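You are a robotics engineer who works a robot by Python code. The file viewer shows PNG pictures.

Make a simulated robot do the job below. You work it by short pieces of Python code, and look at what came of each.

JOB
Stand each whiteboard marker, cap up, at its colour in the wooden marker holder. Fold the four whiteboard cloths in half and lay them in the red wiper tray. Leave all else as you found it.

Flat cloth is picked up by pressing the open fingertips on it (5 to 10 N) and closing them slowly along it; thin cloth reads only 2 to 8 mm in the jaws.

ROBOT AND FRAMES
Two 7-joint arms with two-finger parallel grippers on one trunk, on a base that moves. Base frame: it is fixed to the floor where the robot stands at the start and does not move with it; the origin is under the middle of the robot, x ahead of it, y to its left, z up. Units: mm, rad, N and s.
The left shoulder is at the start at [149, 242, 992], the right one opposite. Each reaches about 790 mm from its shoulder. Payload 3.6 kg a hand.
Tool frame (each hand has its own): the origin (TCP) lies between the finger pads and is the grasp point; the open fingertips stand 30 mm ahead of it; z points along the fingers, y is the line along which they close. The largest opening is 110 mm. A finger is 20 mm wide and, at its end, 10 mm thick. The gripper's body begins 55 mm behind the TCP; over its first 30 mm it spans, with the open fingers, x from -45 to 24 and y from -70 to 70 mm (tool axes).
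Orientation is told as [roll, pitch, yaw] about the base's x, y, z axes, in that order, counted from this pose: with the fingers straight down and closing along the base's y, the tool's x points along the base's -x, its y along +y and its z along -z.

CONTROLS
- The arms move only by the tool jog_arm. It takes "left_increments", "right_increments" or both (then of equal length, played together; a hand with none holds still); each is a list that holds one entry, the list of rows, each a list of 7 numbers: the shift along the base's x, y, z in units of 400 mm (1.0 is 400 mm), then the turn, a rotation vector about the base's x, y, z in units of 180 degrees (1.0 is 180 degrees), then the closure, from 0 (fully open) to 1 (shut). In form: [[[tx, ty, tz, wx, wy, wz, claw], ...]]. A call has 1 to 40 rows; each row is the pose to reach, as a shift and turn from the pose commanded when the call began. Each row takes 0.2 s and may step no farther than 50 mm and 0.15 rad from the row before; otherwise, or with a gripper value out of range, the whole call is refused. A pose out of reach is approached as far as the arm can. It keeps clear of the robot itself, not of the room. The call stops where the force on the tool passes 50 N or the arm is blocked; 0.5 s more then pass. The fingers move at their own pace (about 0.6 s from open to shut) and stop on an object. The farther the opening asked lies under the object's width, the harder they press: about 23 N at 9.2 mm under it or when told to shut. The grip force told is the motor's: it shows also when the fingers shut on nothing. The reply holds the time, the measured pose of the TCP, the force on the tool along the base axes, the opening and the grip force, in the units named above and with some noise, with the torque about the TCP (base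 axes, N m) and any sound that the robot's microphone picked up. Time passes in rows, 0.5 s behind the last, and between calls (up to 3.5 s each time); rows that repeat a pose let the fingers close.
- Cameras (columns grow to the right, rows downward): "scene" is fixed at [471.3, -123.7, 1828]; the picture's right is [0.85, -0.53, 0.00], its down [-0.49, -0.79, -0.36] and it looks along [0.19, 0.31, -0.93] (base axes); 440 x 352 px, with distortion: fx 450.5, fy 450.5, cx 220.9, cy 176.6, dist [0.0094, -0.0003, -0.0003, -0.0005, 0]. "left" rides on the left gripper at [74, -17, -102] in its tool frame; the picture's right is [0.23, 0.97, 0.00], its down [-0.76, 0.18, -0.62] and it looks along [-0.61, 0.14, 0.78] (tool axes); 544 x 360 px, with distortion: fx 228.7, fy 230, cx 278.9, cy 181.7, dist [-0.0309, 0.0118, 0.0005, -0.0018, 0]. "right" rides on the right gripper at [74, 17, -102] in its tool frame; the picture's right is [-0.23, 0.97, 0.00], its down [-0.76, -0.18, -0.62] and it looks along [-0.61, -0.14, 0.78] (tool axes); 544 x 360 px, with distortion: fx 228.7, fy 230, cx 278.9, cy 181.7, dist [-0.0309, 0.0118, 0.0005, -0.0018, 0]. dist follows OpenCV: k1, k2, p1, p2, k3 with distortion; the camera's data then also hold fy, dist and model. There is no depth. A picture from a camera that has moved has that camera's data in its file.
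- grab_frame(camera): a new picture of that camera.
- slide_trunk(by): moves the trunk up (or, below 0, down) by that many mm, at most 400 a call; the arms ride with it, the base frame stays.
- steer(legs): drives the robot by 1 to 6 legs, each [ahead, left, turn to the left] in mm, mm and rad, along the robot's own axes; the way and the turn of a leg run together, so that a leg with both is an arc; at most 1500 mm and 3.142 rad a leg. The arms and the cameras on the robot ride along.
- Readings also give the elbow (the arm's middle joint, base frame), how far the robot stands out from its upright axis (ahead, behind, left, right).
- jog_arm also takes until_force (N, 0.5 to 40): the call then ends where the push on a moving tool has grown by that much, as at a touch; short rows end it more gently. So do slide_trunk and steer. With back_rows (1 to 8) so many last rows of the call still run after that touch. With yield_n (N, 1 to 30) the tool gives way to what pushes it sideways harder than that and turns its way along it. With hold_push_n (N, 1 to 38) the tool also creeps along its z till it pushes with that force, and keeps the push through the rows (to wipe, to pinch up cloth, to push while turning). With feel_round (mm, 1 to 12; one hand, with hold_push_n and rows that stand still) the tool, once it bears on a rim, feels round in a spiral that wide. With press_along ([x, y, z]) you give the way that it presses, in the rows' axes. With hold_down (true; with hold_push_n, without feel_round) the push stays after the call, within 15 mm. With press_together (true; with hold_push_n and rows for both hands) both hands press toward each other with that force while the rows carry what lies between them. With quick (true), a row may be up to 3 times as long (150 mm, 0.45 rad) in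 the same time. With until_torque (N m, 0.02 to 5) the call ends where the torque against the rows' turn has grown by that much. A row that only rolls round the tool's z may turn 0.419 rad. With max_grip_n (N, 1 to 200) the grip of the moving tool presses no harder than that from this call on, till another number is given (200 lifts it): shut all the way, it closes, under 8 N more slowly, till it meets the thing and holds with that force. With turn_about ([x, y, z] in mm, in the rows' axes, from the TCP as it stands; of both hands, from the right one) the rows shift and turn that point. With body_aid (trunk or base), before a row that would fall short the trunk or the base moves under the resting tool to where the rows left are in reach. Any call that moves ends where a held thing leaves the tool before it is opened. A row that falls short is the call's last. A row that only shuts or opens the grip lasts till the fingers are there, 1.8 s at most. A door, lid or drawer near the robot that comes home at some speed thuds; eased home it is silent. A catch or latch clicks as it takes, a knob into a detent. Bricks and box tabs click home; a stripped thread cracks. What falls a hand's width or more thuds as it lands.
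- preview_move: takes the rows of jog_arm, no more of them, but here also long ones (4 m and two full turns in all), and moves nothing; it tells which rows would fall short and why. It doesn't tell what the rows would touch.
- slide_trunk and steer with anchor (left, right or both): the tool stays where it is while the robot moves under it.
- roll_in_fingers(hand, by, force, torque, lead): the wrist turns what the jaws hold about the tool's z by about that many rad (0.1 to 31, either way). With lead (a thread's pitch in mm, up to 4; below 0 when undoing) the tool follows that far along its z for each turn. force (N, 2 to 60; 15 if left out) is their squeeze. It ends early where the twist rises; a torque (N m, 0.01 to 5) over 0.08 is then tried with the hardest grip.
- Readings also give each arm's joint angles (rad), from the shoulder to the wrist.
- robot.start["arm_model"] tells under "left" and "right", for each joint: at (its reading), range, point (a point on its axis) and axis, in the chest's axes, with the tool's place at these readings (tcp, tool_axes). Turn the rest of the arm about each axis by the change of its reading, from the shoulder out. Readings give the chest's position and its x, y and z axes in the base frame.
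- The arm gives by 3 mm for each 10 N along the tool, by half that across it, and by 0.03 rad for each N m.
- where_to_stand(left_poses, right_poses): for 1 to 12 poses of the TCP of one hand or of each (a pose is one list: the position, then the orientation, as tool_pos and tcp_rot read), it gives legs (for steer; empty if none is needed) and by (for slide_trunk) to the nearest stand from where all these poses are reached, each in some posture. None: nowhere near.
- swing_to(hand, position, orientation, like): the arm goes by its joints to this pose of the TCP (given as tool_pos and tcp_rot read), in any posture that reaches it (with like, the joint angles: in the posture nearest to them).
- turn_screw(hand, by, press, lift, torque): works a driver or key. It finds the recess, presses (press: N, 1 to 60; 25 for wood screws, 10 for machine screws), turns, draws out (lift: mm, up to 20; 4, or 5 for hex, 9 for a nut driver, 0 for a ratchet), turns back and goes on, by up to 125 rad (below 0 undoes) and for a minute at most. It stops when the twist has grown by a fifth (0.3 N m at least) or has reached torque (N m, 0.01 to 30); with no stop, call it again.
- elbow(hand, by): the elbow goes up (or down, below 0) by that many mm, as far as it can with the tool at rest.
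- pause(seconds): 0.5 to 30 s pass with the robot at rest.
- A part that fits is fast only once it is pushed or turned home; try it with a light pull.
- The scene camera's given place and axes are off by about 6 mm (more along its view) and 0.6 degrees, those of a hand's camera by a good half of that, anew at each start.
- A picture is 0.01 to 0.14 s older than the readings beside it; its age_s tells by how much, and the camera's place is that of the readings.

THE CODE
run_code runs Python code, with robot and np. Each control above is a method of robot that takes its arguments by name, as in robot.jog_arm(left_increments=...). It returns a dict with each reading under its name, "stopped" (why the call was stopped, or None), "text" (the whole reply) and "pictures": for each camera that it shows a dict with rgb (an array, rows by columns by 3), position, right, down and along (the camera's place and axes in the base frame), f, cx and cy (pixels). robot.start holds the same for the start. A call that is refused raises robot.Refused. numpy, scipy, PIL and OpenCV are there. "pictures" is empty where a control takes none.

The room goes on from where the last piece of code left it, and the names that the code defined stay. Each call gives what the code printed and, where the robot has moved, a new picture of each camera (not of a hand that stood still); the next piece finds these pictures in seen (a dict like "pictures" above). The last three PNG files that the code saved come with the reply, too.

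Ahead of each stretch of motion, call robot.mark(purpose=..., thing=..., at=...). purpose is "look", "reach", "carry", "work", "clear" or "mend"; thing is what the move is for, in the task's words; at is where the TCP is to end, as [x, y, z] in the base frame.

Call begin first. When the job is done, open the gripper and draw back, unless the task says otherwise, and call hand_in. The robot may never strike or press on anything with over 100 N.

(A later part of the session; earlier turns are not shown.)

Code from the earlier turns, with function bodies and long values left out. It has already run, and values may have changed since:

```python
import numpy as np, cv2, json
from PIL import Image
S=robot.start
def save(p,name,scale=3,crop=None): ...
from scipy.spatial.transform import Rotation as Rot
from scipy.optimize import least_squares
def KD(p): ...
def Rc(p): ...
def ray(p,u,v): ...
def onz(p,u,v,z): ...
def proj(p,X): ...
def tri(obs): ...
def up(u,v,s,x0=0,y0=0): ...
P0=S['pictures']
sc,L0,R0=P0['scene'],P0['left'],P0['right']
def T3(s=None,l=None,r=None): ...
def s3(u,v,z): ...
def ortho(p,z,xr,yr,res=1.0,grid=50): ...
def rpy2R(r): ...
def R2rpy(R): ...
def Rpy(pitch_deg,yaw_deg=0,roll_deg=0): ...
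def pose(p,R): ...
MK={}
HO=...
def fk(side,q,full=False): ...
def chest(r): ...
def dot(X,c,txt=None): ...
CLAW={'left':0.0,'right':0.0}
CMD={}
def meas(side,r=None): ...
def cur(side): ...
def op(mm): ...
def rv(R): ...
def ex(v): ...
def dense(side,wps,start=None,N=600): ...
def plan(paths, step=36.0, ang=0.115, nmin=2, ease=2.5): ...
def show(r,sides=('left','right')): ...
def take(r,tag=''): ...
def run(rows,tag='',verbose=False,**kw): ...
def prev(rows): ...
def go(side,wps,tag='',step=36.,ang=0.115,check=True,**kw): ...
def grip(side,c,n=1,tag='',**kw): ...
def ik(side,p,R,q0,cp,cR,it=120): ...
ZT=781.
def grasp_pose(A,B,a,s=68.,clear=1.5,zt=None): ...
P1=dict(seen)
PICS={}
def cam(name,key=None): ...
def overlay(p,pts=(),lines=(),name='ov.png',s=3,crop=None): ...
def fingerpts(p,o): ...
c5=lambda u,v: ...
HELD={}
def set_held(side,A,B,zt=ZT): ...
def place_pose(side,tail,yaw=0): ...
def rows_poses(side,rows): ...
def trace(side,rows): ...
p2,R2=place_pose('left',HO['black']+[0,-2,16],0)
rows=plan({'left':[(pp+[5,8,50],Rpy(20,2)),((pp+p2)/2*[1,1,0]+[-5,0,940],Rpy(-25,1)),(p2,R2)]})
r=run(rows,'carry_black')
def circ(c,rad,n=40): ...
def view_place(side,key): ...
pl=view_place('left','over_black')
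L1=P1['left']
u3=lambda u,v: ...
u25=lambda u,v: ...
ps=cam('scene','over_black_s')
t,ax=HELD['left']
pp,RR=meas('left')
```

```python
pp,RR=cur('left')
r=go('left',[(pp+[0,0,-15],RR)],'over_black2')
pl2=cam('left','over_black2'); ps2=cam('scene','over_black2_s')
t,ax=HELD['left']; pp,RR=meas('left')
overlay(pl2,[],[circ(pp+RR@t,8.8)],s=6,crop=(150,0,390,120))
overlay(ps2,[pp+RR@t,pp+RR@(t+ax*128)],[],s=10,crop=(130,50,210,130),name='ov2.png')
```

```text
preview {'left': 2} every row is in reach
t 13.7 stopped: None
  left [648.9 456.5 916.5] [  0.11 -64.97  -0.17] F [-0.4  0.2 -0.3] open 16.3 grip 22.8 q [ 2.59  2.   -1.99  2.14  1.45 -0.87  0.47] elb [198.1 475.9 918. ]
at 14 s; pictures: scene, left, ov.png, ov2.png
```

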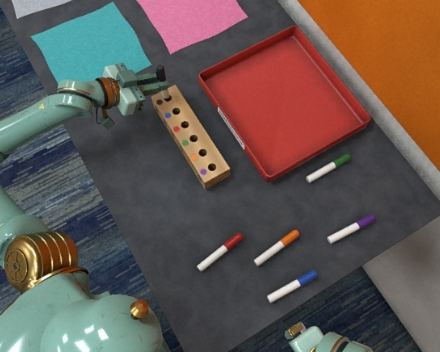

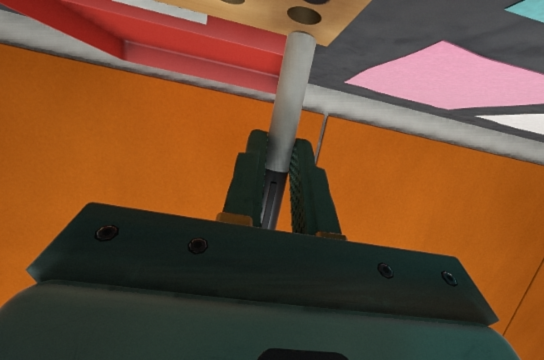

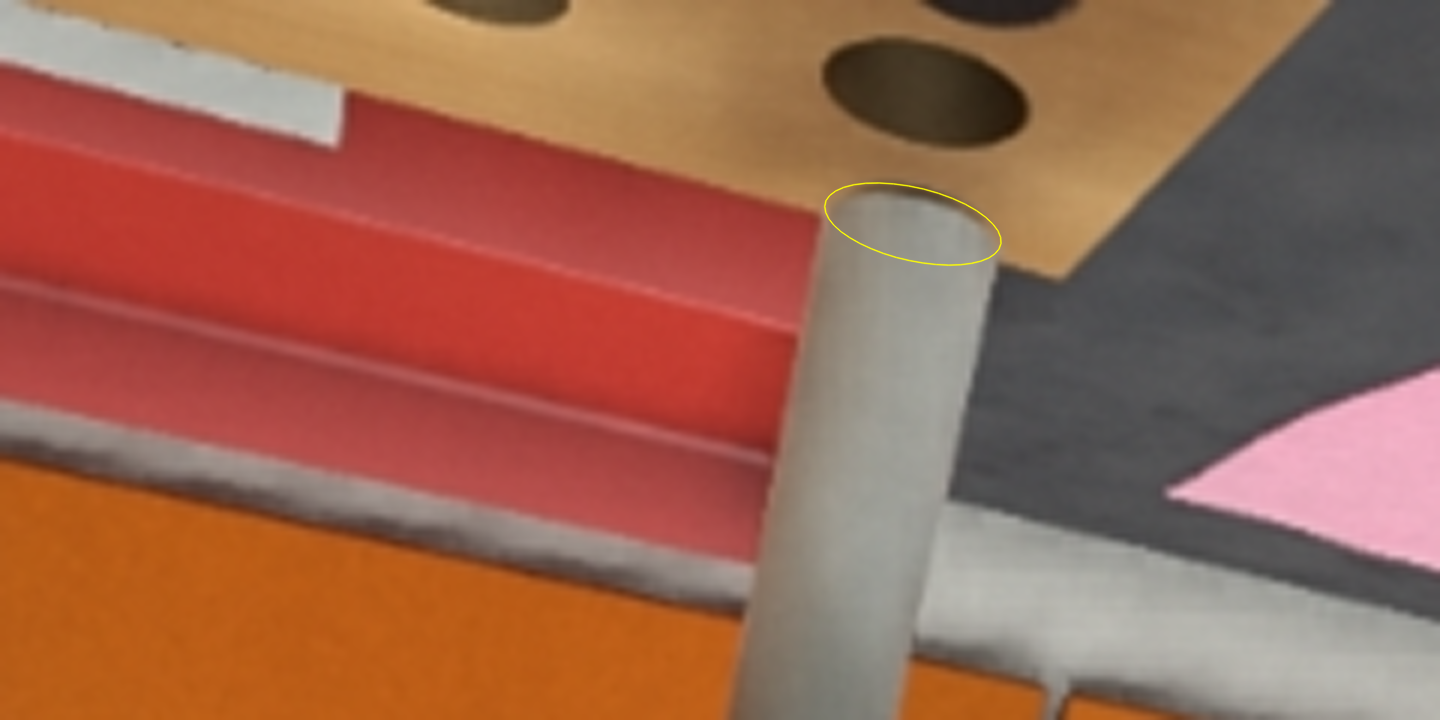

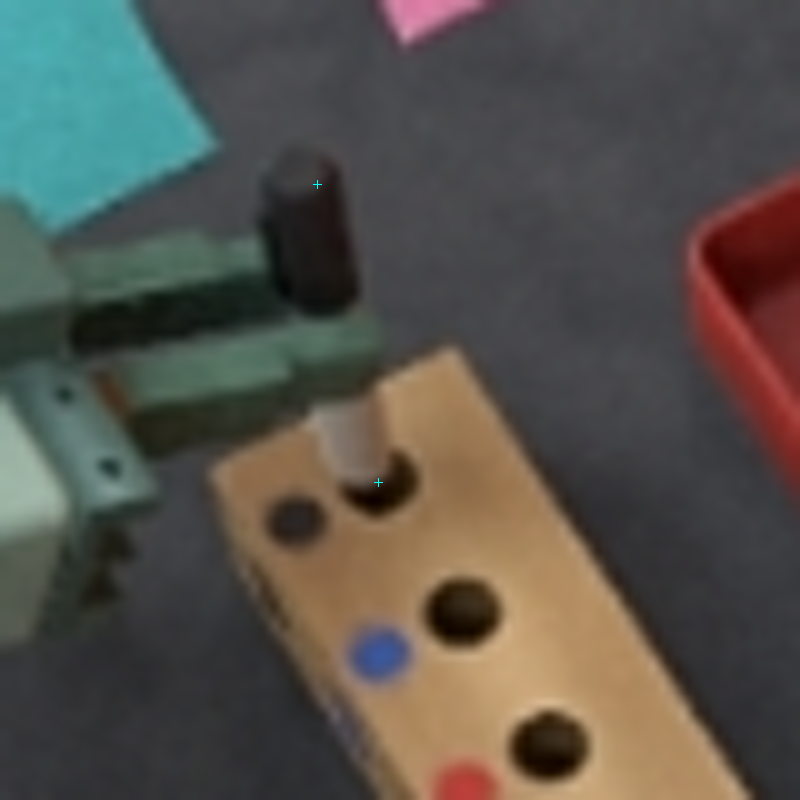

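```python
def edge_pts(p,c,rx,ry,dark=True,n=72,chan=None,valid=None):
    # subpixel outline of a dark blob round c (pixels)
    from scipy.ndimage import map_coordinates, gaussian_filter
    g=np.asarray(p['rgb'],float); g=g[...,0] if chan is None else g[...,chan]
    g=gaussian_filter(g,0.5); out=[]
    for th in np.linspace(0,2*np.pi,n,endpoint=False):
        s=np.linspace(0.45,1.5,120); u=c[0]+rx*s*np.cos(th); v=c[1]+ry*s*np.sin(th)
        ok=(v>=0)&(u>=0)&(v<=g.shape[0]-1)&(u<=g.shape[1]-1)
        if ok.sum()<100: continue
        val=map_coordinates(g,[v[ok],u[ok]],order=3,mode='nearest'); d=np.gradient(val); i=np.argmax(d)
        if 3<i<ok.sum()-4: out.append((u[ok][i],v[ok][i]))
    return np.array(out)
def fitc(P2):
    f=lambda x:np.linalg.norm(P2-x[:2],axis=1)-x[2]
    s=least_squares(f,np.r_[P2.mean(0),10],loss='soft_l1',f_scale=0.3); return s.x,np.std(s.fun)
c6=lambda u,v:up(u,v,6,150,0)
E=edge_pts(pl2,c6(926,92),17,9.5)
bl=[c6(*x) for x in [(430,3),(455,15),(490,24),(525,27),(550,23),(566,12),(570,2)]]
for h in (824,826,828,830):
    c,e=fitc(np.array([onz(pl2,*x,h)[:2] for x in E]))
    Pb=np.array([onz(pl2,*x,h)[:2] for x in bl]); sb=least_squares(lambda x:np.linalg.norm(Pb-x,axis=1)-c[2],c[:2]-[0,44]).x
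    print(h,c,round(e,2),'blue',sb,'pitch',np.linalg.norm(sb-c[:2]).round(2),'corner',onz(pl2,*c6(1064,281),h)[:2]-c[:2])
print('tail',pp+RR@t)
print('corner tri',tri([(pl,*u3(991,76)),(pl2,*c6(1064,281))]))
# scene: holes, pitch
for h in (831,):
    cs={}
    for n in HO:
        E2=edge_pts(sc,proj(sc,HO[n])[0],4.2,3.9,n=36); cs[n]=fitc(np.array([onz(sc,*x,h)[:2] for x in E2]))[0]; print(n,cs[n])
    print('pitch',np.linalg.norm(cs['black'][:2]-cs['purple'][:2])/5,'corner',onz(sc,*up(655,345,10,110,50),h)[:2]-cs['black'][:2])
c10=lambda u,v:up(u,v,10,130,50)
for z in (841,843,845): print('scene tail',z,onz(ps2,*c10(355,458),z),'top',onz(ps2,*c10(299,176),z+122))
```

```text
824 [678.47 455.83  10.36] 0.17 blue [678.88 409.7 ] pitch 46.13 corner [35.4  25.99]
826 [673.98 455.36  10.06] 0.17 blue [674.39 410.58] pitch 44.78 corner [34.36 25.23]
828 [669.5  454.89   9.76] 0.16 blue [669.89 411.46] pitch 43.43 corner [33.33 24.47]
830 [665.02 454.42   9.45] 0.16 blue [665.4  412.34] pitch 42.08 corner [32.29 23.71]
tail [672.28 456.54 837.98]
corner tri (array([706.78, 479.79, 826.64]), array([0.44, 0.44]))
purple [670.17 239.12   9.57]
orange [670.98 283.49   9.68]
green [671.75 327.95   9.59]
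red [672.53 372.35   9.62]
blue [673.19 416.47   9.58]
black [673.93 461.01   9.71]
pitch 44.3827885516884 corner [36.52 24.68]
scene tail 841 [670.08 463.98 841.  ] top [670.88 462.54 963.  ]
scene tail 843 [669.67 462.79 843.  ] top [670.42 461.18 965.  ]
scene tail 845 [669.27 461.6  845.  ] top [669.96 459.82 967.  ]
at 14 s; pictures: none, as the robot has not moved
```

```python
def tile(items,name,s=12,w=14):
    ims=[]
    for p,(u,v) in items:
        u0,v0=int(round(u))-w,int(round(v))-w
        im=np.pad(np.asarray(p['rgb']).astype(np.uint8),((w+2,w+2),(w+2,w+2),(0,0)))[v0+w+2:v0+3*w+2,u0+w+2:u0+3*w+2]
        im=np.clip(im.astype(float)*1.6,0,255).astype(np.uint8)
        im=cv2.resize(im,None,fx=s,fy=s,interpolation=cv2.INTER_CUBIC)
        cv2.drawMarker(im,(int(round((u-u0+.5)*s-.5)),int(round((v-v0+.5)*s-.5))),(255,0,0),cv2.MARKER_CROSS,11,1); ims.append(im)
    k=4
    while len(ims)%k: ims.append(np.zeros_like(ims[0]))
    Image.fromarray(np.vstack([np.hstack(ims[i:i+k]) for i in range(0,len(ims),k)])).save(name)
hb=PICS['hover_black']; gb=PICS['grip_black']
L0=dict(L0); L0['tp'],L0['tR']=meas('left',S)
R0p=dict(P0['right']); R0p['tp'],R0p['tR']=meas('right',S)
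obsL=[(L0,109.8,(10,-1),u25(472,288)),(L0,109.8,(10,1),u25(912,383)),(L0,109.8,(-10,1),u25(882,437)),
      (hb,44.8,(10,-1),c5(573,483)),(hb,44.8,(10,1),c5(941,563)),(hb,44.8,(-10,1),c5(895,686))]
obsR=[(R0p,109.8,(10,1),u25(908,296)),(R0p,109.8,(-10,1),u25(908,362)),(R0p,109.8,(10,-1),u25(473,388)),(R0p,109.8,(-10,-1),u25(504,443))]
tile([(o[0],o[3]) for o in obsL+obsR],'tiles.png')
for o in obsL+obsR:
    p=o[0]; print(np.array(o[3]),proj(p,p['tp']+p['tR']@[o[2][0],o[2][1]*o[1]/2,30])[0])
```

```text
[188.5 114.9] [193.33 114.87]
[364.5 152.9] [362.   151.08]
[352.5 174.5] [349.74 174.59]
[244.2 126.2] [246.77 126.33]
[317.8 142.2] [315.7  141.14]
[308.6 166.8] [306.44 166.12]
[362.9 118.1] [364.21 115.1 ]
[362.9 144.5] [364.34 144.01]
[188.9 154.9] [194.81 151.05]
[201.3 176.9] [207.29 174.67]
at 14 s; pictures: tiles.png
```

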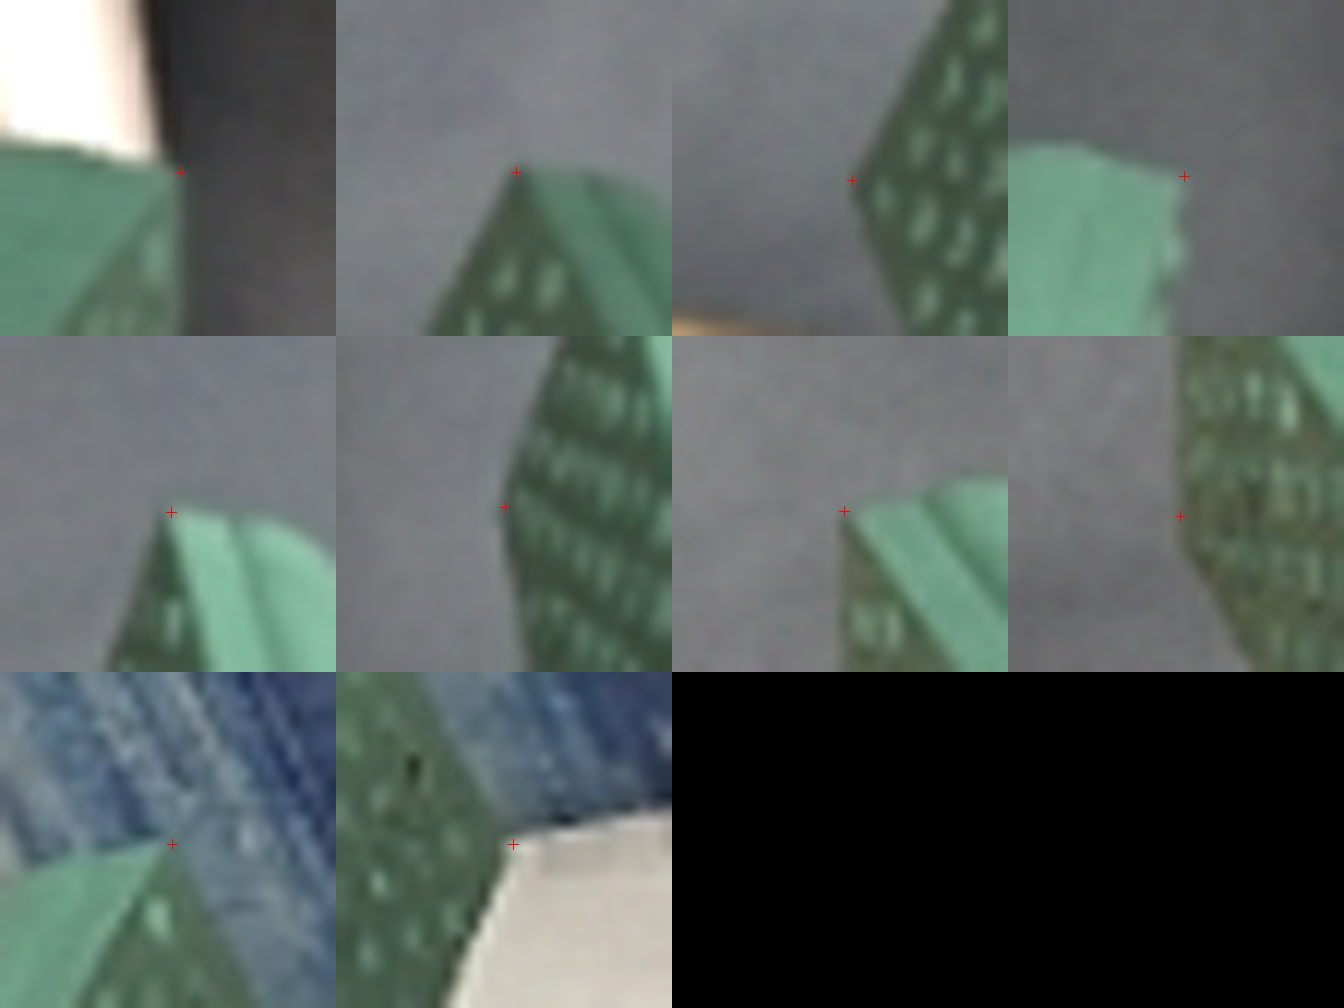

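```python
obsL[4]=(hb,44.8,(10,1),(317.4,142.2)); obsL[2]=(L0,109.8,(-10,1),(352.6,174.8))
obsR[1]=(R0p,109.8,(-10,1),(362.9,146.5))
CAL={'left':np.zeros(6),'right':np.zeros(6)}
def corr(p,x):
    q=dict(p); M=Rc(p); q['position']=np.array(p['position'])+M@x[:3]; M2=M@ex(x[3:]); q['right'],q['down'],q['along']=M2.T; return q
def calib(obs,delta=None):
    def f(x):
        d=x[6] if delta is None else delta
        r=[(proj(corr(p,x[:6]),p['tp']+p['tR']@[s[0],s[1]*(o+d)/2,30])[0]-uv)/0.35 for p,o,s,uv in obs]
        return np.r_[np.concatenate(r),x[:3]/[2.5,2.5,3.5],x[3:6]/0.005,x[6]/2]
    s=least_squares(f,np.zeros(7),x_scale=[1,1,1,.01,.01,.01,1]); print(s.x[:3],np.degrees(s.x[3:6]),s.x[6],s.fun[:2*len(obs)]*.35); return s.x
xl=calib(obsL); xr=calib(obsR,xl[6]); CAL['left']=xl[:6]; CAL['right']=xr[:6]
q2=corr(pl2,CAL['left']); q1=corr(pl,CAL['left'])
for h in (825,826,827,828):
    c,e=fitc(np.array([onz(q2,*x,h)[:2] for x in E]))
    Pb=np.array([onz(q2,*x,h)[:2] for x in bl]); sb=least_squares(lambda x:np.linalg.norm(Pb-x,axis=1)-c[2],c[:2]-[0,44]).x
    print(h,c,round(e,2),'pitch',np.linalg.norm(sb-c[:2]).round(2))
print('corner tri',tri([(q1,*u3(991,76)),(q2,*c6(1064,281))]))
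# the held marker, seen with the mended camera
def tail_from_pic(p,edges,rad=None):
    # edges: left/right silhouette pixels at the tail; the tail lies on the held axis
    t,ax=HELD[p['side']]; T=p['tp']+p['tR']@t; A=p['tR']@ax; out=[]
    n=np.cross(A,p['tR'][:,1])
    for uv in edges:
        o,d=ray(p,*uv); X=o+d*((T-o)@n)/(d@n); out.append(X)
    return np.array(out)
q2['side']='left'; X=tail_from_pic(q2,[c6(821,215),c6(1001,248)]); print(X,X.mean(0),np.linalg.norm(X[0]-X[1]),q2['tp']+q2['tR']@HELD['left'][0])
overlay(q2,[],[circ(X.mean(0),np.linalg.norm(X[0]-X[1])/2)],s=6,crop=(150,0,390,120))
```

```text
[ 0.06 -1.33  2.5 ] [-0.21  0.05  0.15] 2.468938141540241 [ 0.52 -0.13  0.26 -0.99 -0.46  0.85 -0.5   0.11  0.41 -0.21 -0.31  0.44]
[ 2.17 -2.29  0.83] [-0.1   0.14 -0.09] 0.0 [-0.14 -0.24 -0.01  0.23 -0.15 -0.72  0.37  0.77]
825 [678.6  456.21  10.21] 0.15 pitch 45.27
826 [676.33 455.97  10.06] 0.15 pitch 44.59
827 [674.07 455.73   9.9 ] 0.14 pitch 43.91
828 [671.81 455.48   9.75] 0.14 pitch 43.23
corner tri (array([709.88, 480.6 , 826.47]), array([0.43, 0.43]))
[[672.28 448.07 839.98]
 [672.29 465.75 838.56]] [672.29 456.91 839.27] 17.735531190761936 [672.28 456.54 837.98]
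at 14 s; pictures: ov.png
```

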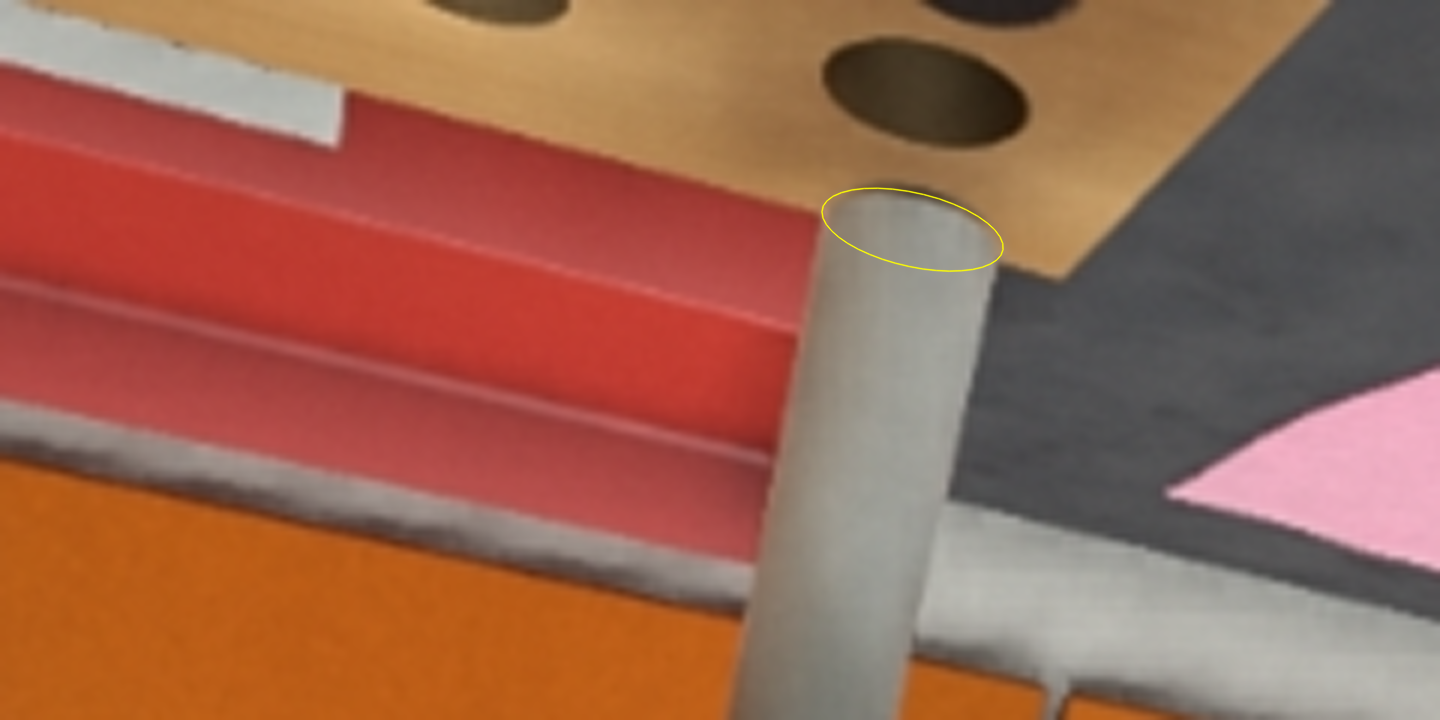

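```python
_cam=cam
def cam(name,key=None):
    p=_cam(name)
    if name in CAL: p=corr(p,CAL[name]); p['side']=name
    if key: PICS[key]=p
    return p
pm,RR=meas('left'); pc,RRc=cur('left'); print(pm,pc)
d=np.array([3.4,-0.8,0])
rows={'left':[[*((d*f+[0,0,-z])/400),0,0,0,1.0] for f,z in [(0.7,3),(1,7),(1,10),(1,13),(1,16),(1,20),(1,25),(1,30),(1,35),(1,40),(1,45),(1,50),(1,54),(1,58),(1,62)]]}
r=run(rows,'insert_black',until_force=3.5,verbose=False)
t,ax=HELD['left']; pp,RR=meas('left'); print('tail',pp+RR@t)
```

```text
[648.9 456.5 916.5] [649.56 456.85 915.46]
t: 16.9
left_tool_pos: [652.9, 455.6, 867.0]
left_tcp_rot: [0.005, -1.136, -0.005]
left_ft_force: [-0.2, 0.0, 2.5]
left_wrist_torque: [0.0, 0.0, -0.01]
left_opening: 16.3
left_finger_force: 22.9
left_joint angles: [2.503, 2.005, -2.098, 2.126, 1.258, -0.661, 0.482]
left_elbow: [193.1, 474.9, 921.0]
right_tool_pos: [593.1, -226.4, 994.0]
right_tcp_rot: [0.007, 0.004, 0.004]
right_ft_force: [0.0, -0.1, 0.1]
right_wrist_torque: [0.01, -0.01, 0.0]
right_opening: 109.8
right_finger_force: 0.0
right_joint angles: [2.536, 0.744, -1.623, 1.988, -1.744, 2.108, -2.59]
right_elbow: [487.0, -491.1, 1129.9]
left joints allow a turn about the tool's z of: [6.283, -2.618]
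trunk travel left (down, up): [-112.0, 651.0]
robot x, y, heading: [130.1, -59.5, 0.006]
stands out: [560.0, 300.0, 600.0, 490.0]
chest position: [260.0, -60.3, 998.2]
chest axes: [[0.9319, 0.0025, -0.3628], [-0.0027, 1.0, 0.0], [0.3628, 0.001, 0.9319]]
stopped in row 14 (left hand): the force on the tool changed by as much as was asked; the commanded pose now lies on the row's line, as far along as the tool got
tail [676.44 455.75 788.53]
at 17 s; pictures: scene, left
```

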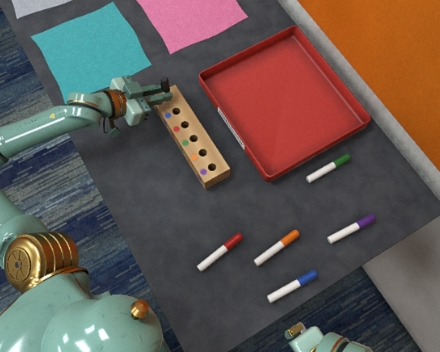

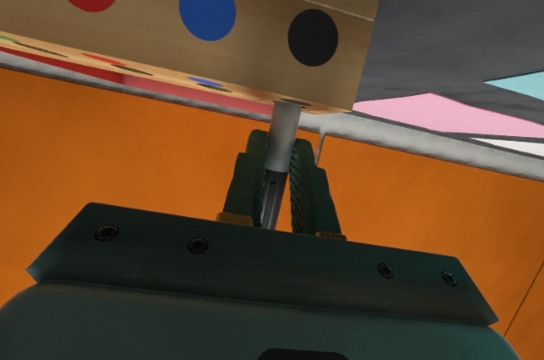

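```python
L1c=corr(L1,CAL['left']); L0c=corr(L0,CAL['left'])
MK['blue']=(onz(L1c,*u25(269,122),790),onz(L1c,*u25(297,340),790)); print(MK['blue'])
print('red',onz(L0c,*u25(443,228),790),onz(L1c,*u25(578,245),790))
MK['red']=(onz(L0c,*u25(443,228),790),onz(L1c,*u25(578,245),790))
pp,RR=cur('left')
p,R=grasp_pose(*MK['blue'],25); h=p+[0,0,50]
robot.mark(purpose='clear',thing='black marker',at=[605,455,885])
r=grip('left',op(32),tag='rel_black')
wps=[(pp+[-45,0,16],RR,op(34)),(np.array([590,330,930.]),Rpy(-40),op(44)),(np.array([640,90,925.]),Rpy(0,-2),op(44)),(h,R,op(44))]
rows=plan({'left':wps}); prev(rows)
for a,b in rows_poses('left',rows): print(a,a+b@[0,0,30])
```

```text
(array([623.9 , -89.65, 790.  ]), array([747.85, -98.1 , 790.  ]))
red [528.21  51.74 790.  ] [648.61  65.48 790.  ]
t 17.6 stopped: None
  left [652.5 456.3 866.4] [  0.29 -65.03  -0.23] F [-0.1 -0.1  0.2] open 32.3 grip 0.0 q [ 2.5   2.01 -2.1   2.12  1.26 -0.66  0.48] elb [192.  475.1 921. ]
preview {'left': 20} every row is in reach
[645.86 455.6  868.99] [673.07 455.61 856.36]
[624.76 455.6  875.07] [651.97 455.61 862.43]
[600.98 445.21 894.84] [627.69 445.22 881.19]
[594.97 413.16 910.68] [619.95 413.17 894.06]
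[591.86 379.94 921.75] [614.73 379.95 902.33]
[590.22 345.79 928.88] [610.67 345.79 906.93]
[590.65 309.67 929.96] [608.41 309.66 905.78]
[594.59 273.3  929.7 ] [609.51 273.26 903.67]
[601.15 237.31 929.21] [613.15 237.23 901.72]
[609.47 201.68 928.53] [618.54 201.59 899.93]
[618.87 166.33 927.64] [625.01 166.23 898.28]
[628.72 131.1  926.55] [631.99 131.03 896.73]
[638.45  95.85 925.24] [638.91  95.84 895.24]
[648.08  60.72 921.98] [645.84  60.8  892.07]
[658.49  26.5  914.35] [653.72  26.7  884.73]
[669.5   -6.64 903.45] [662.39  -6.29 874.31]
[681.01 -38.81 890.35] [671.75 -38.29 861.82]
[692.97 -70.24 875.92] [681.76 -69.53 848.1 ]
[700.37 -88.85 866.93] [688.07 -88.03 839.58]
[702.87 -95.03 863.92] [690.22 -94.17 836.73]
at 18 s; pictures: scene, left
```

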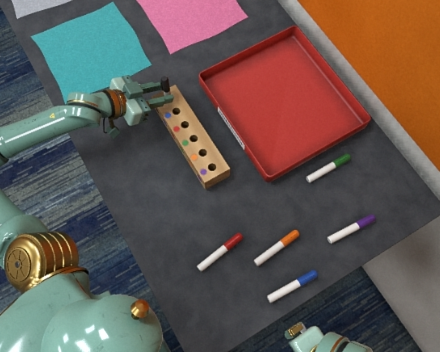

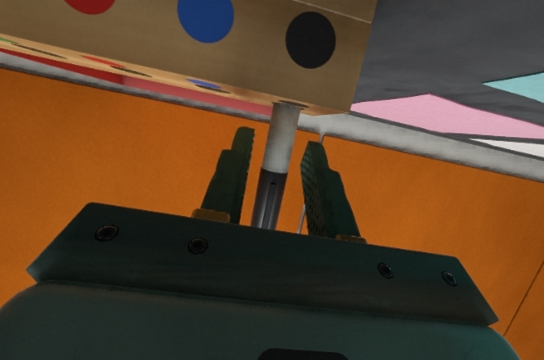

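```python
robot.mark(purpose='reach',thing='blue marker',at=[float(x) for x in p])
r=run(rows,'hover_blue')
def find_marker(p,A,B,z=790.,name='ov.png'):
    from scipy.ndimage import map_coordinates
    d=np.r_[(B-A)[:2],0]; d/=np.linalg.norm(d); n=np.array([-d[1],d[0],0])
    ss=np.arange(-25,150,0.25); ww=np.arange(-25,25,0.25)
    G=np.r_[A[:2],z]+ss[:,None,None]*d+ww[None,:,None]*n
    uv=proj(p,G.reshape(-1,3)).reshape(len(ss),len(ww),2).astype(np.float32)
    im=cv2.remap(np.asarray(p['rgb']).astype(np.uint8),uv[...,0],uv[...,1],cv2.INTER_CUBIC)
    g=im.astype(float); mn=g.min(2); bg=np.median(mn[:60]); 
    sat=(g.max(2)-mn)/(g.max(2)+1)
    fg=np.percentile(mn[(ss>10)&(ss<55)][:,np.abs(ww)<10],75)
    m=((mn>bg+0.3*(fg-bg))&(sat<0.33)).astype(np.uint8)
    k,lab,st,ce=cv2.connectedComponentsWithStats(m); i=1+np.argmax(st[1:,4]); m=lab==i
    wd=m.sum(1)*0.25; rowsok=np.where(wd>0.9*np.median(wd[wd>8]))[0]
    s0=ss[np.where(wd>0.75*np.median(wd[wd>8]))[0][0]]
    sel=[j for j in rowsok if s0+4<ss[j]<s0+62]
    c=np.array([ww[m[j]].mean() for j in sel]); k1,k0=np.polyfit(ss[sel],c,1)
    A2=np.r_[A[:2],z]+d*s0+n*(k0+k1*s0); d2=d+n*k1; d2/=np.linalg.norm(d2); B2=A2+d2*125
    print('marker',A2,B2,'yaw',np.degrees(np.arctan2(d2[1],d2[0])).round(1),'width',np.median(wd[sel]),'body to',ss[rowsok[-1]]-s0)
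    overlay(p,[A2],[[A2,B2]],s=4,crop=(150,10,400,240),name=name)
    return A2,B2
pl=cam('left','hover_blue')
MK['blue']=find_marker(pl,*MK['blue'])
```

```text
t 22.7 stopped: None
  left [698.9 -80.1 869.4] [ 0.11 23.2  -3.27] F [-0.1  0.1  0.2] open 42.6 grip 0.2 q [ 1.94 -0.07 -1.35  0.91  2.86 -2.62  2.08] elb [586.1 131.9 999. ]
marker [622.12 -86.37 790.  ] [746.86 -94.45 790.  ] yaw -3.7 width 16.75 body to 79.0
at 23 s; pictures: scene, left, ov.png
```

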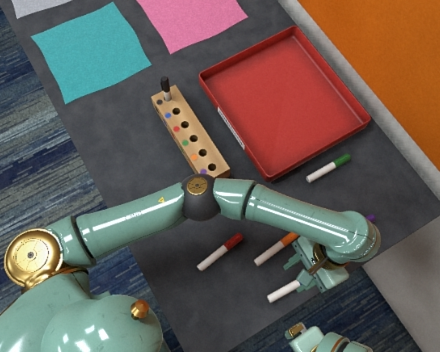

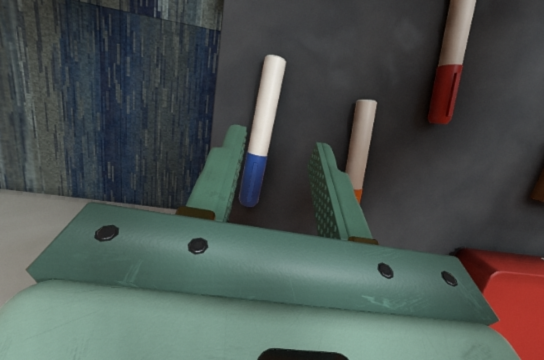

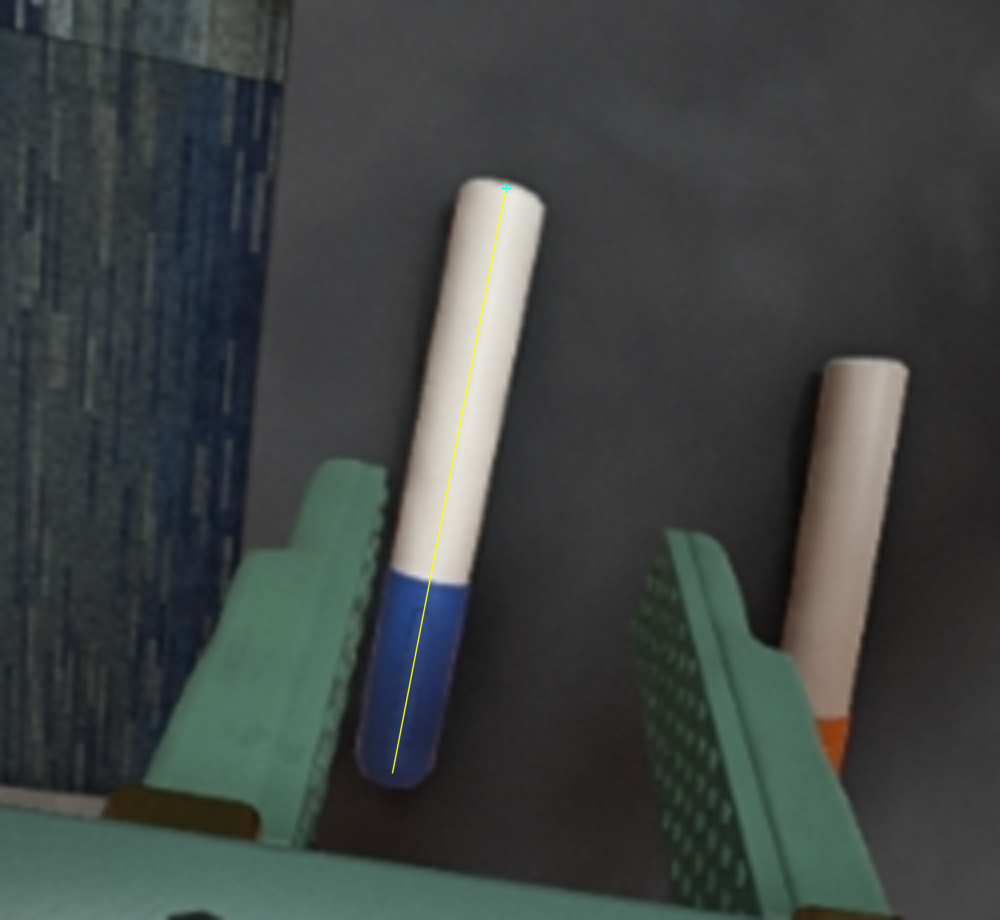

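```python
print(r['text'])
for a in (25,22,20):
    p,R=grasp_pose(*MK['blue'],a)
    rows=plan({'left':[(p+[0,0,25],R,op(40)),(p+[0,0,5],R,op(36))]}); prev(rows)
```

```text
t: 22.7
left_tool_pos: [698.9, -80.1, 869.4]
left_tcp_rot: [0.002, 0.405, -0.057]
left_ft_force: [-0.1, 0.1, 0.2]
left_wrist_torque: [-0.01, -0.02, 0.02]
left_opening: 42.6
left_finger_force: 0.2
left_joint angles: [1.944, -0.07, -1.354, 0.906, 2.859, -2.615, 2.082]
left_elbow: [586.1, 131.9, 999.0]
left hand out of reach, approached as far as the arm can: row 19 (row 19: joint 5 at its end (1 is at the shoulder); short by 8.0 mm and 0.017 rad)
right_tool_pos: [593.5, -226.5, 993.8]
right_tcp_rot: [0.007, 0.004, 0.004]
right_ft_force: [0.1, -0.1, 0.0]
right_wrist_torque: [0.01, 0.02, -0.01]
right_opening: 109.8
right_finger_force: 0.0
right_joint angles: [2.536, 0.744, -1.628, 1.988, -1.742, 2.103, -2.59]
right_elbow: [485.8, -490.9, 1130.9]
left joints allow a turn about the tool's z of: [5.061, -1.047]
trunk travel left (down, up): [-112.0, 651.0]
robot x, y, heading: [130.0, -59.5, 0.006]
stands out: [700.0, 300.0, 300.0, 500.0]
chest position: [260.1, -60.4, 998.8]
chest axes: [[0.932, 0.0026, -0.3624], [-0.0027, 1.0, 0.0001], [0.3624, 0.0009, 0.932]]
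preview {'left': 4} every row is in reach
preview {'left': 4} every row is in reach
preview {'left': 4} every row is in reach
at 23 s; pictures: scene
```

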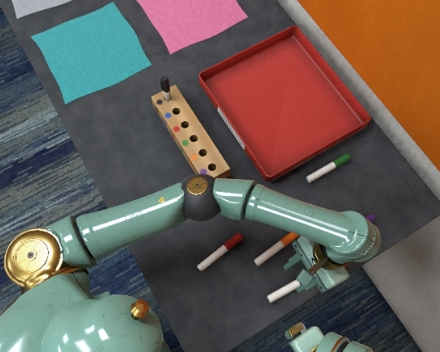

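```python
p,R=grasp_pose(*MK['blue'],23)
r=go('left',[(p+[0,0,30],R,op(42)),(p+[0,0,22],R,op(40))],'pre_blue')
print(p+[0,0,22])
def descend_touch(side,p,R,o=36,tag='',over=4.,f=2.5):
    pc,Rc_=cur(side); w=list(rv(R@Rc_.T)/np.pi); dz=pc[2]-p[2]
    zs=[z for z in (20,14,9,5,2,0,-2,-over) if z<dz-2]
    rows=[[*((p+[0,0,z]-pc)/400),*w,op(o)] for z in zs]
    r=robot.jog_arm(**{side+'_increments':[rows]},until_force=f); take(r,tag); CMD.pop(side,None); CLAW[side]=op(o)
    show(r,(side,)); pp,RR=meas(side); print('low corner z',min((pp+RR@[x,0,30])[2] for x in(-10,10))); return r
if np.linalg.norm(meas('left')[0]-(p+[0,0,22]))<3:
    r=descend_touch('left',p,R,tag='touch_blue')
```

```text
preview {'left': 3} every row is in reach
t 24.2 stopped: None
  left [700.2 -91.8 835.8] [ 0.   22.98 -3.78] F [ 0.1 -0.1  0. ] open 39.5 grip 0.1 q [ 1.88 -0.11 -1.35  0.87  2.72 -2.53  1.98] elb [584.1 121.1 979. ]
[700.16 -91.42 836.02]
t 26.5 stopped: stopped in row 7 (left hand): the force on the tool changed by as much as was asked; the commanded pose now lies on the row's line, as far along as the tool got
  left [699.5 -91.2 812.2] [ 0.   22.98 -3.78] F [ 0.  -0.3  0.4] open 36.5 grip 0.0 q [ 1.83 -0.1  -1.34  0.88  2.63 -2.49  1.94] elb [583.9 121.  963.1]
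low corner z 780.6764744597496
at 26 s; pictures: scene, left
```

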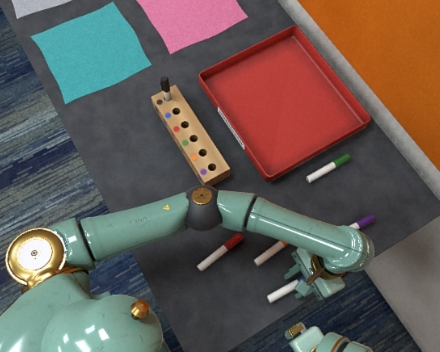

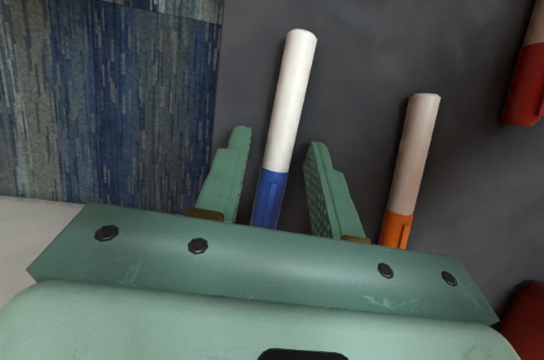

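```python
r=run({'left':[[0,0,1.4/400,0,0,0,op(30)],[0,0,1.4/400,0,0,0,1.0]]},'close_blue')
set_held('left',*MK['blue'])
HL={'black':np.array([675.8,455.9,826.4])}
HL['blue']=HL['black']+[-0.7,-44.4,0]; HL['red']=HL['blue']+[-0.7,-44.4,0]
pp,RR=cur('left')
p2,R2=place_pose('left',HL['blue']+[0,0,11],0)
rows=plan({'left':[(pp+[-12,25,50],Rpy(15,-3)),(np.array([645,150,930.]),Rpy(-25,-1)),(p2+[-4,-50,14],Rpy(-60)),(p2,R2)]})
ok=prev(rows); trace('left',rows)
if ok and 14<r['left_opening']<19:
    robot.mark(purpose='carry',thing='blue marker',at=[float(p2[0]),float(p2[1]),868.])
    r=run(rows,'carry_blue',verbose=False); print([l for l in r['text'].split('\n') if 'reach' in l])
    pl=cam('left','over_blue'); ps=cam('scene','over_blue_s'); t,ax=HELD['left']; pp,RR=meas('left')
    overlay(pl,[],[circ(pp+RR@t,8.8)]+[circ(h,10) for h in HL.values()],s=6,crop=(180,0,420,120))
    overlay(ps,[pp+RR@t,pp+RR@(t+ax*128)],[],s=10,crop=(130,60,210,140),name='ov2.png')
```

```text
t 27.1 stopped: None
  left [699.8 -92.2 813. ] [ 0.   23.09 -3.72] F [ 0.2 -0.2  0.4] open 16.3 grip 22.6 q [ 1.83 -0.11 -1.34  0.87  2.64 -2.49  1.94] elb [583.1 119.9 964.2]
tail in tool [62.63  0.   51.7 ] axis [-0.92  0.   -0.39] tilt 23.090199143772182
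preview {'left': 18} every row is in reach
  tcp [698.09 -88.92 820.22] tail [620.76 -83.94 795.88] top [748.48 -92.16 798.09] cam [ 666.87 -103.94  942.56]
  tcp [693.92 -81.35 839.82] tail [617.77 -76.83 811.95] top [745.29 -84.4  820.03] cam [657.21 -96.19 960.65]
  tcp [685.93 -61.75 867.28] tail [612.86 -58.02 832.04] top [739.02 -64.45 852.65] cam [637.65 -76.32 984.01]
  tcp [676.82 -33.14 885.43] tail [608.16 -30.13 842.16] top [731.24 -35.51 876.88] cam [615.8  -47.55 996.05]
  tcp [668.11  -1.62 899.73] tail [604.44   0.78 849.36] top [723.14  -3.68 897.05] cam [ 595.7   -15.99 1003.27]
  tcp [660.24  31.3  911.07] tail [602.1   33.17 854.4 ] top [715.27  29.54 914.09] cam [ 577.62   16.88 1006.65]
  tcp [653.51  65.23 919.9 ] tail [601.44  66.64 857.6 ] top [707.95  63.75 928.52] cam [ 561.65   50.68 1006.61]
  tcp [648.32  99.97 926.22] tail [602.89 101.   858.91] top [701.59  98.76 940.38] cam [ 548.12   85.24 1003.11]
  tcp [645.33 135.37 929.64] tail [607.21 136.08 857.93] top [696.83 134.4  949.31] cam [537.67 120.4  995.63]
  tcp [645.03 171.06 930.  ] tail [614.9  171.54 854.58] top [694.1  170.3  955.12] cam [530.91 155.82 983.97]
  tcp [645.24 206.77 929.97] tail [623.41 207.08 851.74] top [691.31 206.2  960.24] cam [526.01 191.18 971.34]
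  tcp [645.62 242.48 929.9 ] tail [632.22 242.66 849.79] top [688.22 242.08 964.9 ] cam [522.72 226.51 958.39]
  tcp [646.16 278.18 929.79] tail [641.15 278.28 848.73] top [684.9  277.94 969.02] cam [521.02 261.84 945.38]
  tcp [646.87 313.88 929.62] tail [650.04 313.93 848.47] top [681.47 313.76 972.55] cam [520.85 297.21 932.57]
  tcp [647.76 349.58 929.39] tail [658.73 349.59 848.92] top [678.07 349.55 975.45] cam [522.07 332.65 920.19]
  tcp [649.54 384.74 924.96] tail [667.6  384.74 845.77] top [675.64 384.76 973.52] cam [525.17 367.7  904.66]
  tcp [651.46 404.8  917.67] tail [673.24 404.8  839.43] top [675.23 404.8  967.42] cam [528.19 387.78 891.52]
  tcp [652.1  411.5  915.29] tail [675.1 411.5 837.4] top [675.1 411.5 965.4] cam [529.25 394.5  887.22]
t 31.1 stopped: None
  left [651.7 411.7 914.5] [  0.23 -66.92  -0.52] F [ 0.1 -0.2  0. ] open 16.3 grip 22.6 q [ 1.32  1.97 -1.13  2.28  0.68 -0.41  1.29] elb [ 203.   477.9 1059. ]
[]
at 31 s; pictures: scene, left, ov.png, ov2.png
```

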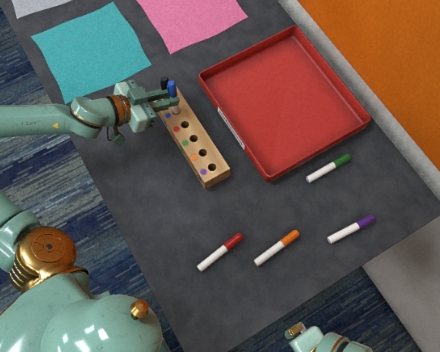

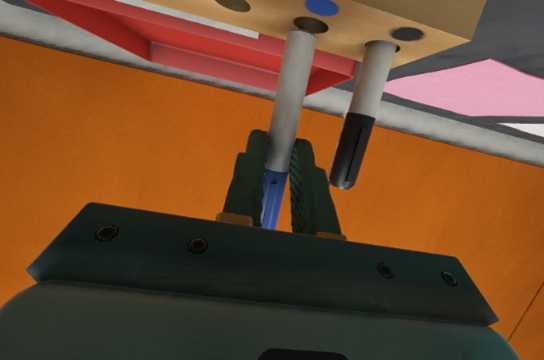

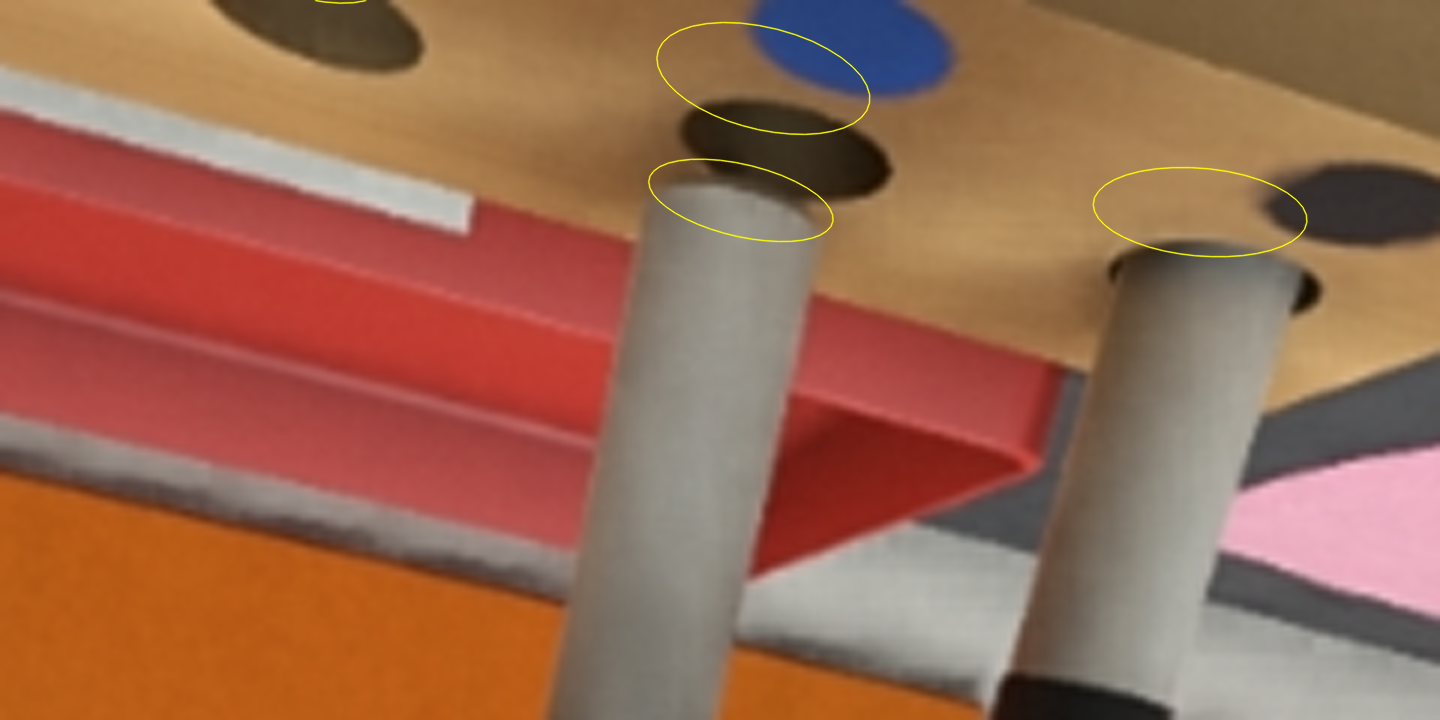

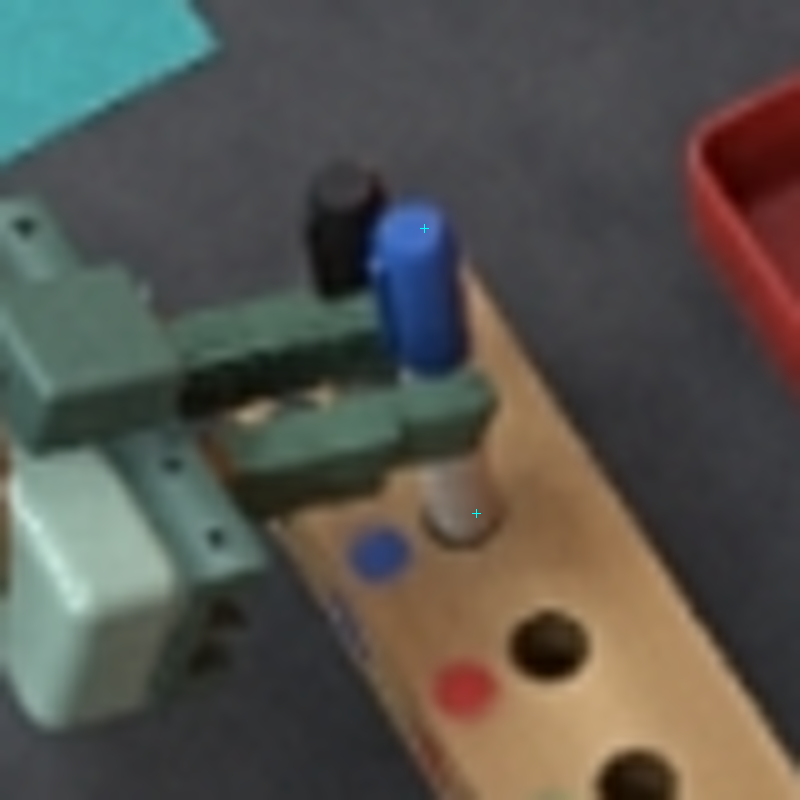

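```python
ORD=['purple','orange','green','red','blue','black']; PITCH=44.38; HDIR=np.array([0.017,1,0]); HDIR/=np.linalg.norm(HDIR)
from scipy.ndimage import map_coordinates, gaussian_filter
def hole_edges(p,c,rad=10.,n=60):
    # wood-to-dark edges on rays from the predicted centre; keeps only those with dark inside and wood outside
    I=gaussian_filter(np.asarray(p['rgb'],float),(0.5,0.5,0)); out=[]
    for th in np.linspace(0,2*np.pi,n,endpoint=False):
        s=np.linspace(0.55,1.45,91); uv=proj(p,c+rad*s[:,None]*[np.cos(th),np.sin(th),0])
        if uv[:,1].min()<0.5 or uv[:,0].min()<0.5 or uv[:,0].max()>I.shape[1]-1.5 or uv[:,1].max()>I.shape[0]-1.5: continue
        V=np.array([map_coordinates(I[...,k],[uv[:,1],uv[:,0]],order=3,mode='nearest') for k in range(3)]).T
        g=V[:,0]; i=np.argmax(np.gradient(g))
        if not 8<i<82: continue
        a,b=V[max(0,i-22)],V[min(90,i+22)]
        if b[0]-a[0]>35 and b[0]/(b[2]+1)>1.55 and 1.1<b[0]/(b[1]+1)<1.75 and a[0]<0.7*b[0] and a[2]<0.8*b[2]+5: out.append(uv[i])
    return np.array(out).reshape(-1,2)
def fit_holder(p,name,c0,names,free_r=True,extra=None):
    c=np.array(c0,float)
    for it in range(3):
        Es={n:hole_edges(p,c+HDIR*PITCH*(ORD.index(n)-ORD.index(name))) for n in names}
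        if extra:
            for n,e in extra.items(): Es[n]=np.vstack([Es.get(n,np.zeros((0,2))),e])
        rays=[(ORD.index(n)-ORD.index(name),*ray(p,*uv)) for n,E_ in Es.items() for uv in E_]
        k=np.array([x[0] for x in rays]);O=np.array([x[1] for x in rays]);Dd=np.array([x[2] for x in rays])
        def f(x):
            P_=O+Dd*((x[2]-O[:,2])/Dd[:,2])[:,None]; hd=Rot.from_euler('z',x[4]).apply(HDIR)
            return np.r_[np.linalg.norm((P_-x[:3]-k[:,None]*hd*PITCH)[:,:2],axis=1)-x[3],(x[3]-10)*(0.5 if free_r else 20),x[4]*15]
        s=least_squares(f,np.r_[c,10,0],loss='soft_l1',f_scale=0.3); c=s.x[:3]
    print('hole',name,c,'r',s.x[3].round(2),'yaw',np.degrees(s.x[4]).round(2),'res',np.median(np.abs(s.fun)).round(2),{n:len(e) for n,e in Es.items()})
    return c,Es
def held_tail(p):
    # lateral place and end of the held marker, from its outline
    t,ax=HELD[p['side']]; T=p['tp']+p['tR']@t; A=p['tR']@ax; Y=p['tR'][:,1]
    I=gaussian_filter(np.asarray(p['rgb'],float),(0.5,0.5,0)); res=[]
    for s in np.arange(5,50,3.):
        w=np.linspace(-14,14,281); uv=proj(p,T+A*s+w[:,None]*Y)
        V=np.array([map_coordinates(I[...,k],[uv[:,1],uv[:,0]],order=3,mode='nearest') for k in range(3)]).T
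        g=np.linalg.norm(np.gradient(V,axis=0),axis=1); l=w[20:90][np.argmax(g[20:90])]; r_=w[190:260][np.argmax(g[190:260])]
        res.append((s,(l+r_)/2,r_-l))
    res=np.array(res); k=least_squares(lambda x:x[0]+x[1]*res[:,0]-res[:,1],[0,0],loss='soft_l1',f_scale=0.2).x
    print('held: lateral',k[0].round(2),'slope deg',np.degrees(k[1]).round(2),'width',np.median(res[:5,2]).round(2),np.median(res[-5:,2]).round(2))
    return T+Y*k[0]
def guess_hole(p,uv1,uv2,dk=1):
    zs=np.arange(815,850,0.1); e=[abs(np.linalg.norm(onz(p,*uv1,z)-onz(p,*uv2,z))-PITCH*dk) for z in zs]; return onz(p,*uv1,zs[np.argmin(e)])
c6b=lambda u,v:up(u,v,6,180,0)
c0=guess_hole(pl,c6b(786,150),c6b(1215,282)); print(c0)
c,Es=fit_holder(pl,'blue',c0,['red','blue','black'])
T=held_tail(pl); print('tail',T,'offset',c-T)
T1=held_tail(dict(q2,side='left')) if False else None
overlay(pl,[],[circ(T,8.8)]+[circ(c+HDIR*PITCH*k,10) for k in(-1,0,1)],s=6,crop=(180,0,420,120))
```

```text
[673.1  414.69 832.  ]
hole blue [675.71 415.11 831.31] r 10.06 yaw -0.71 res 0.15 {'red': 33, 'blue': 52, 'black': 22}
held: lateral -0.31 slope deg 0.3 width 17.3 17.0
tail [674.71 411.39 836.61] offset [ 1.    3.73 -5.31]
at 31 s; pictures: ov.png
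```

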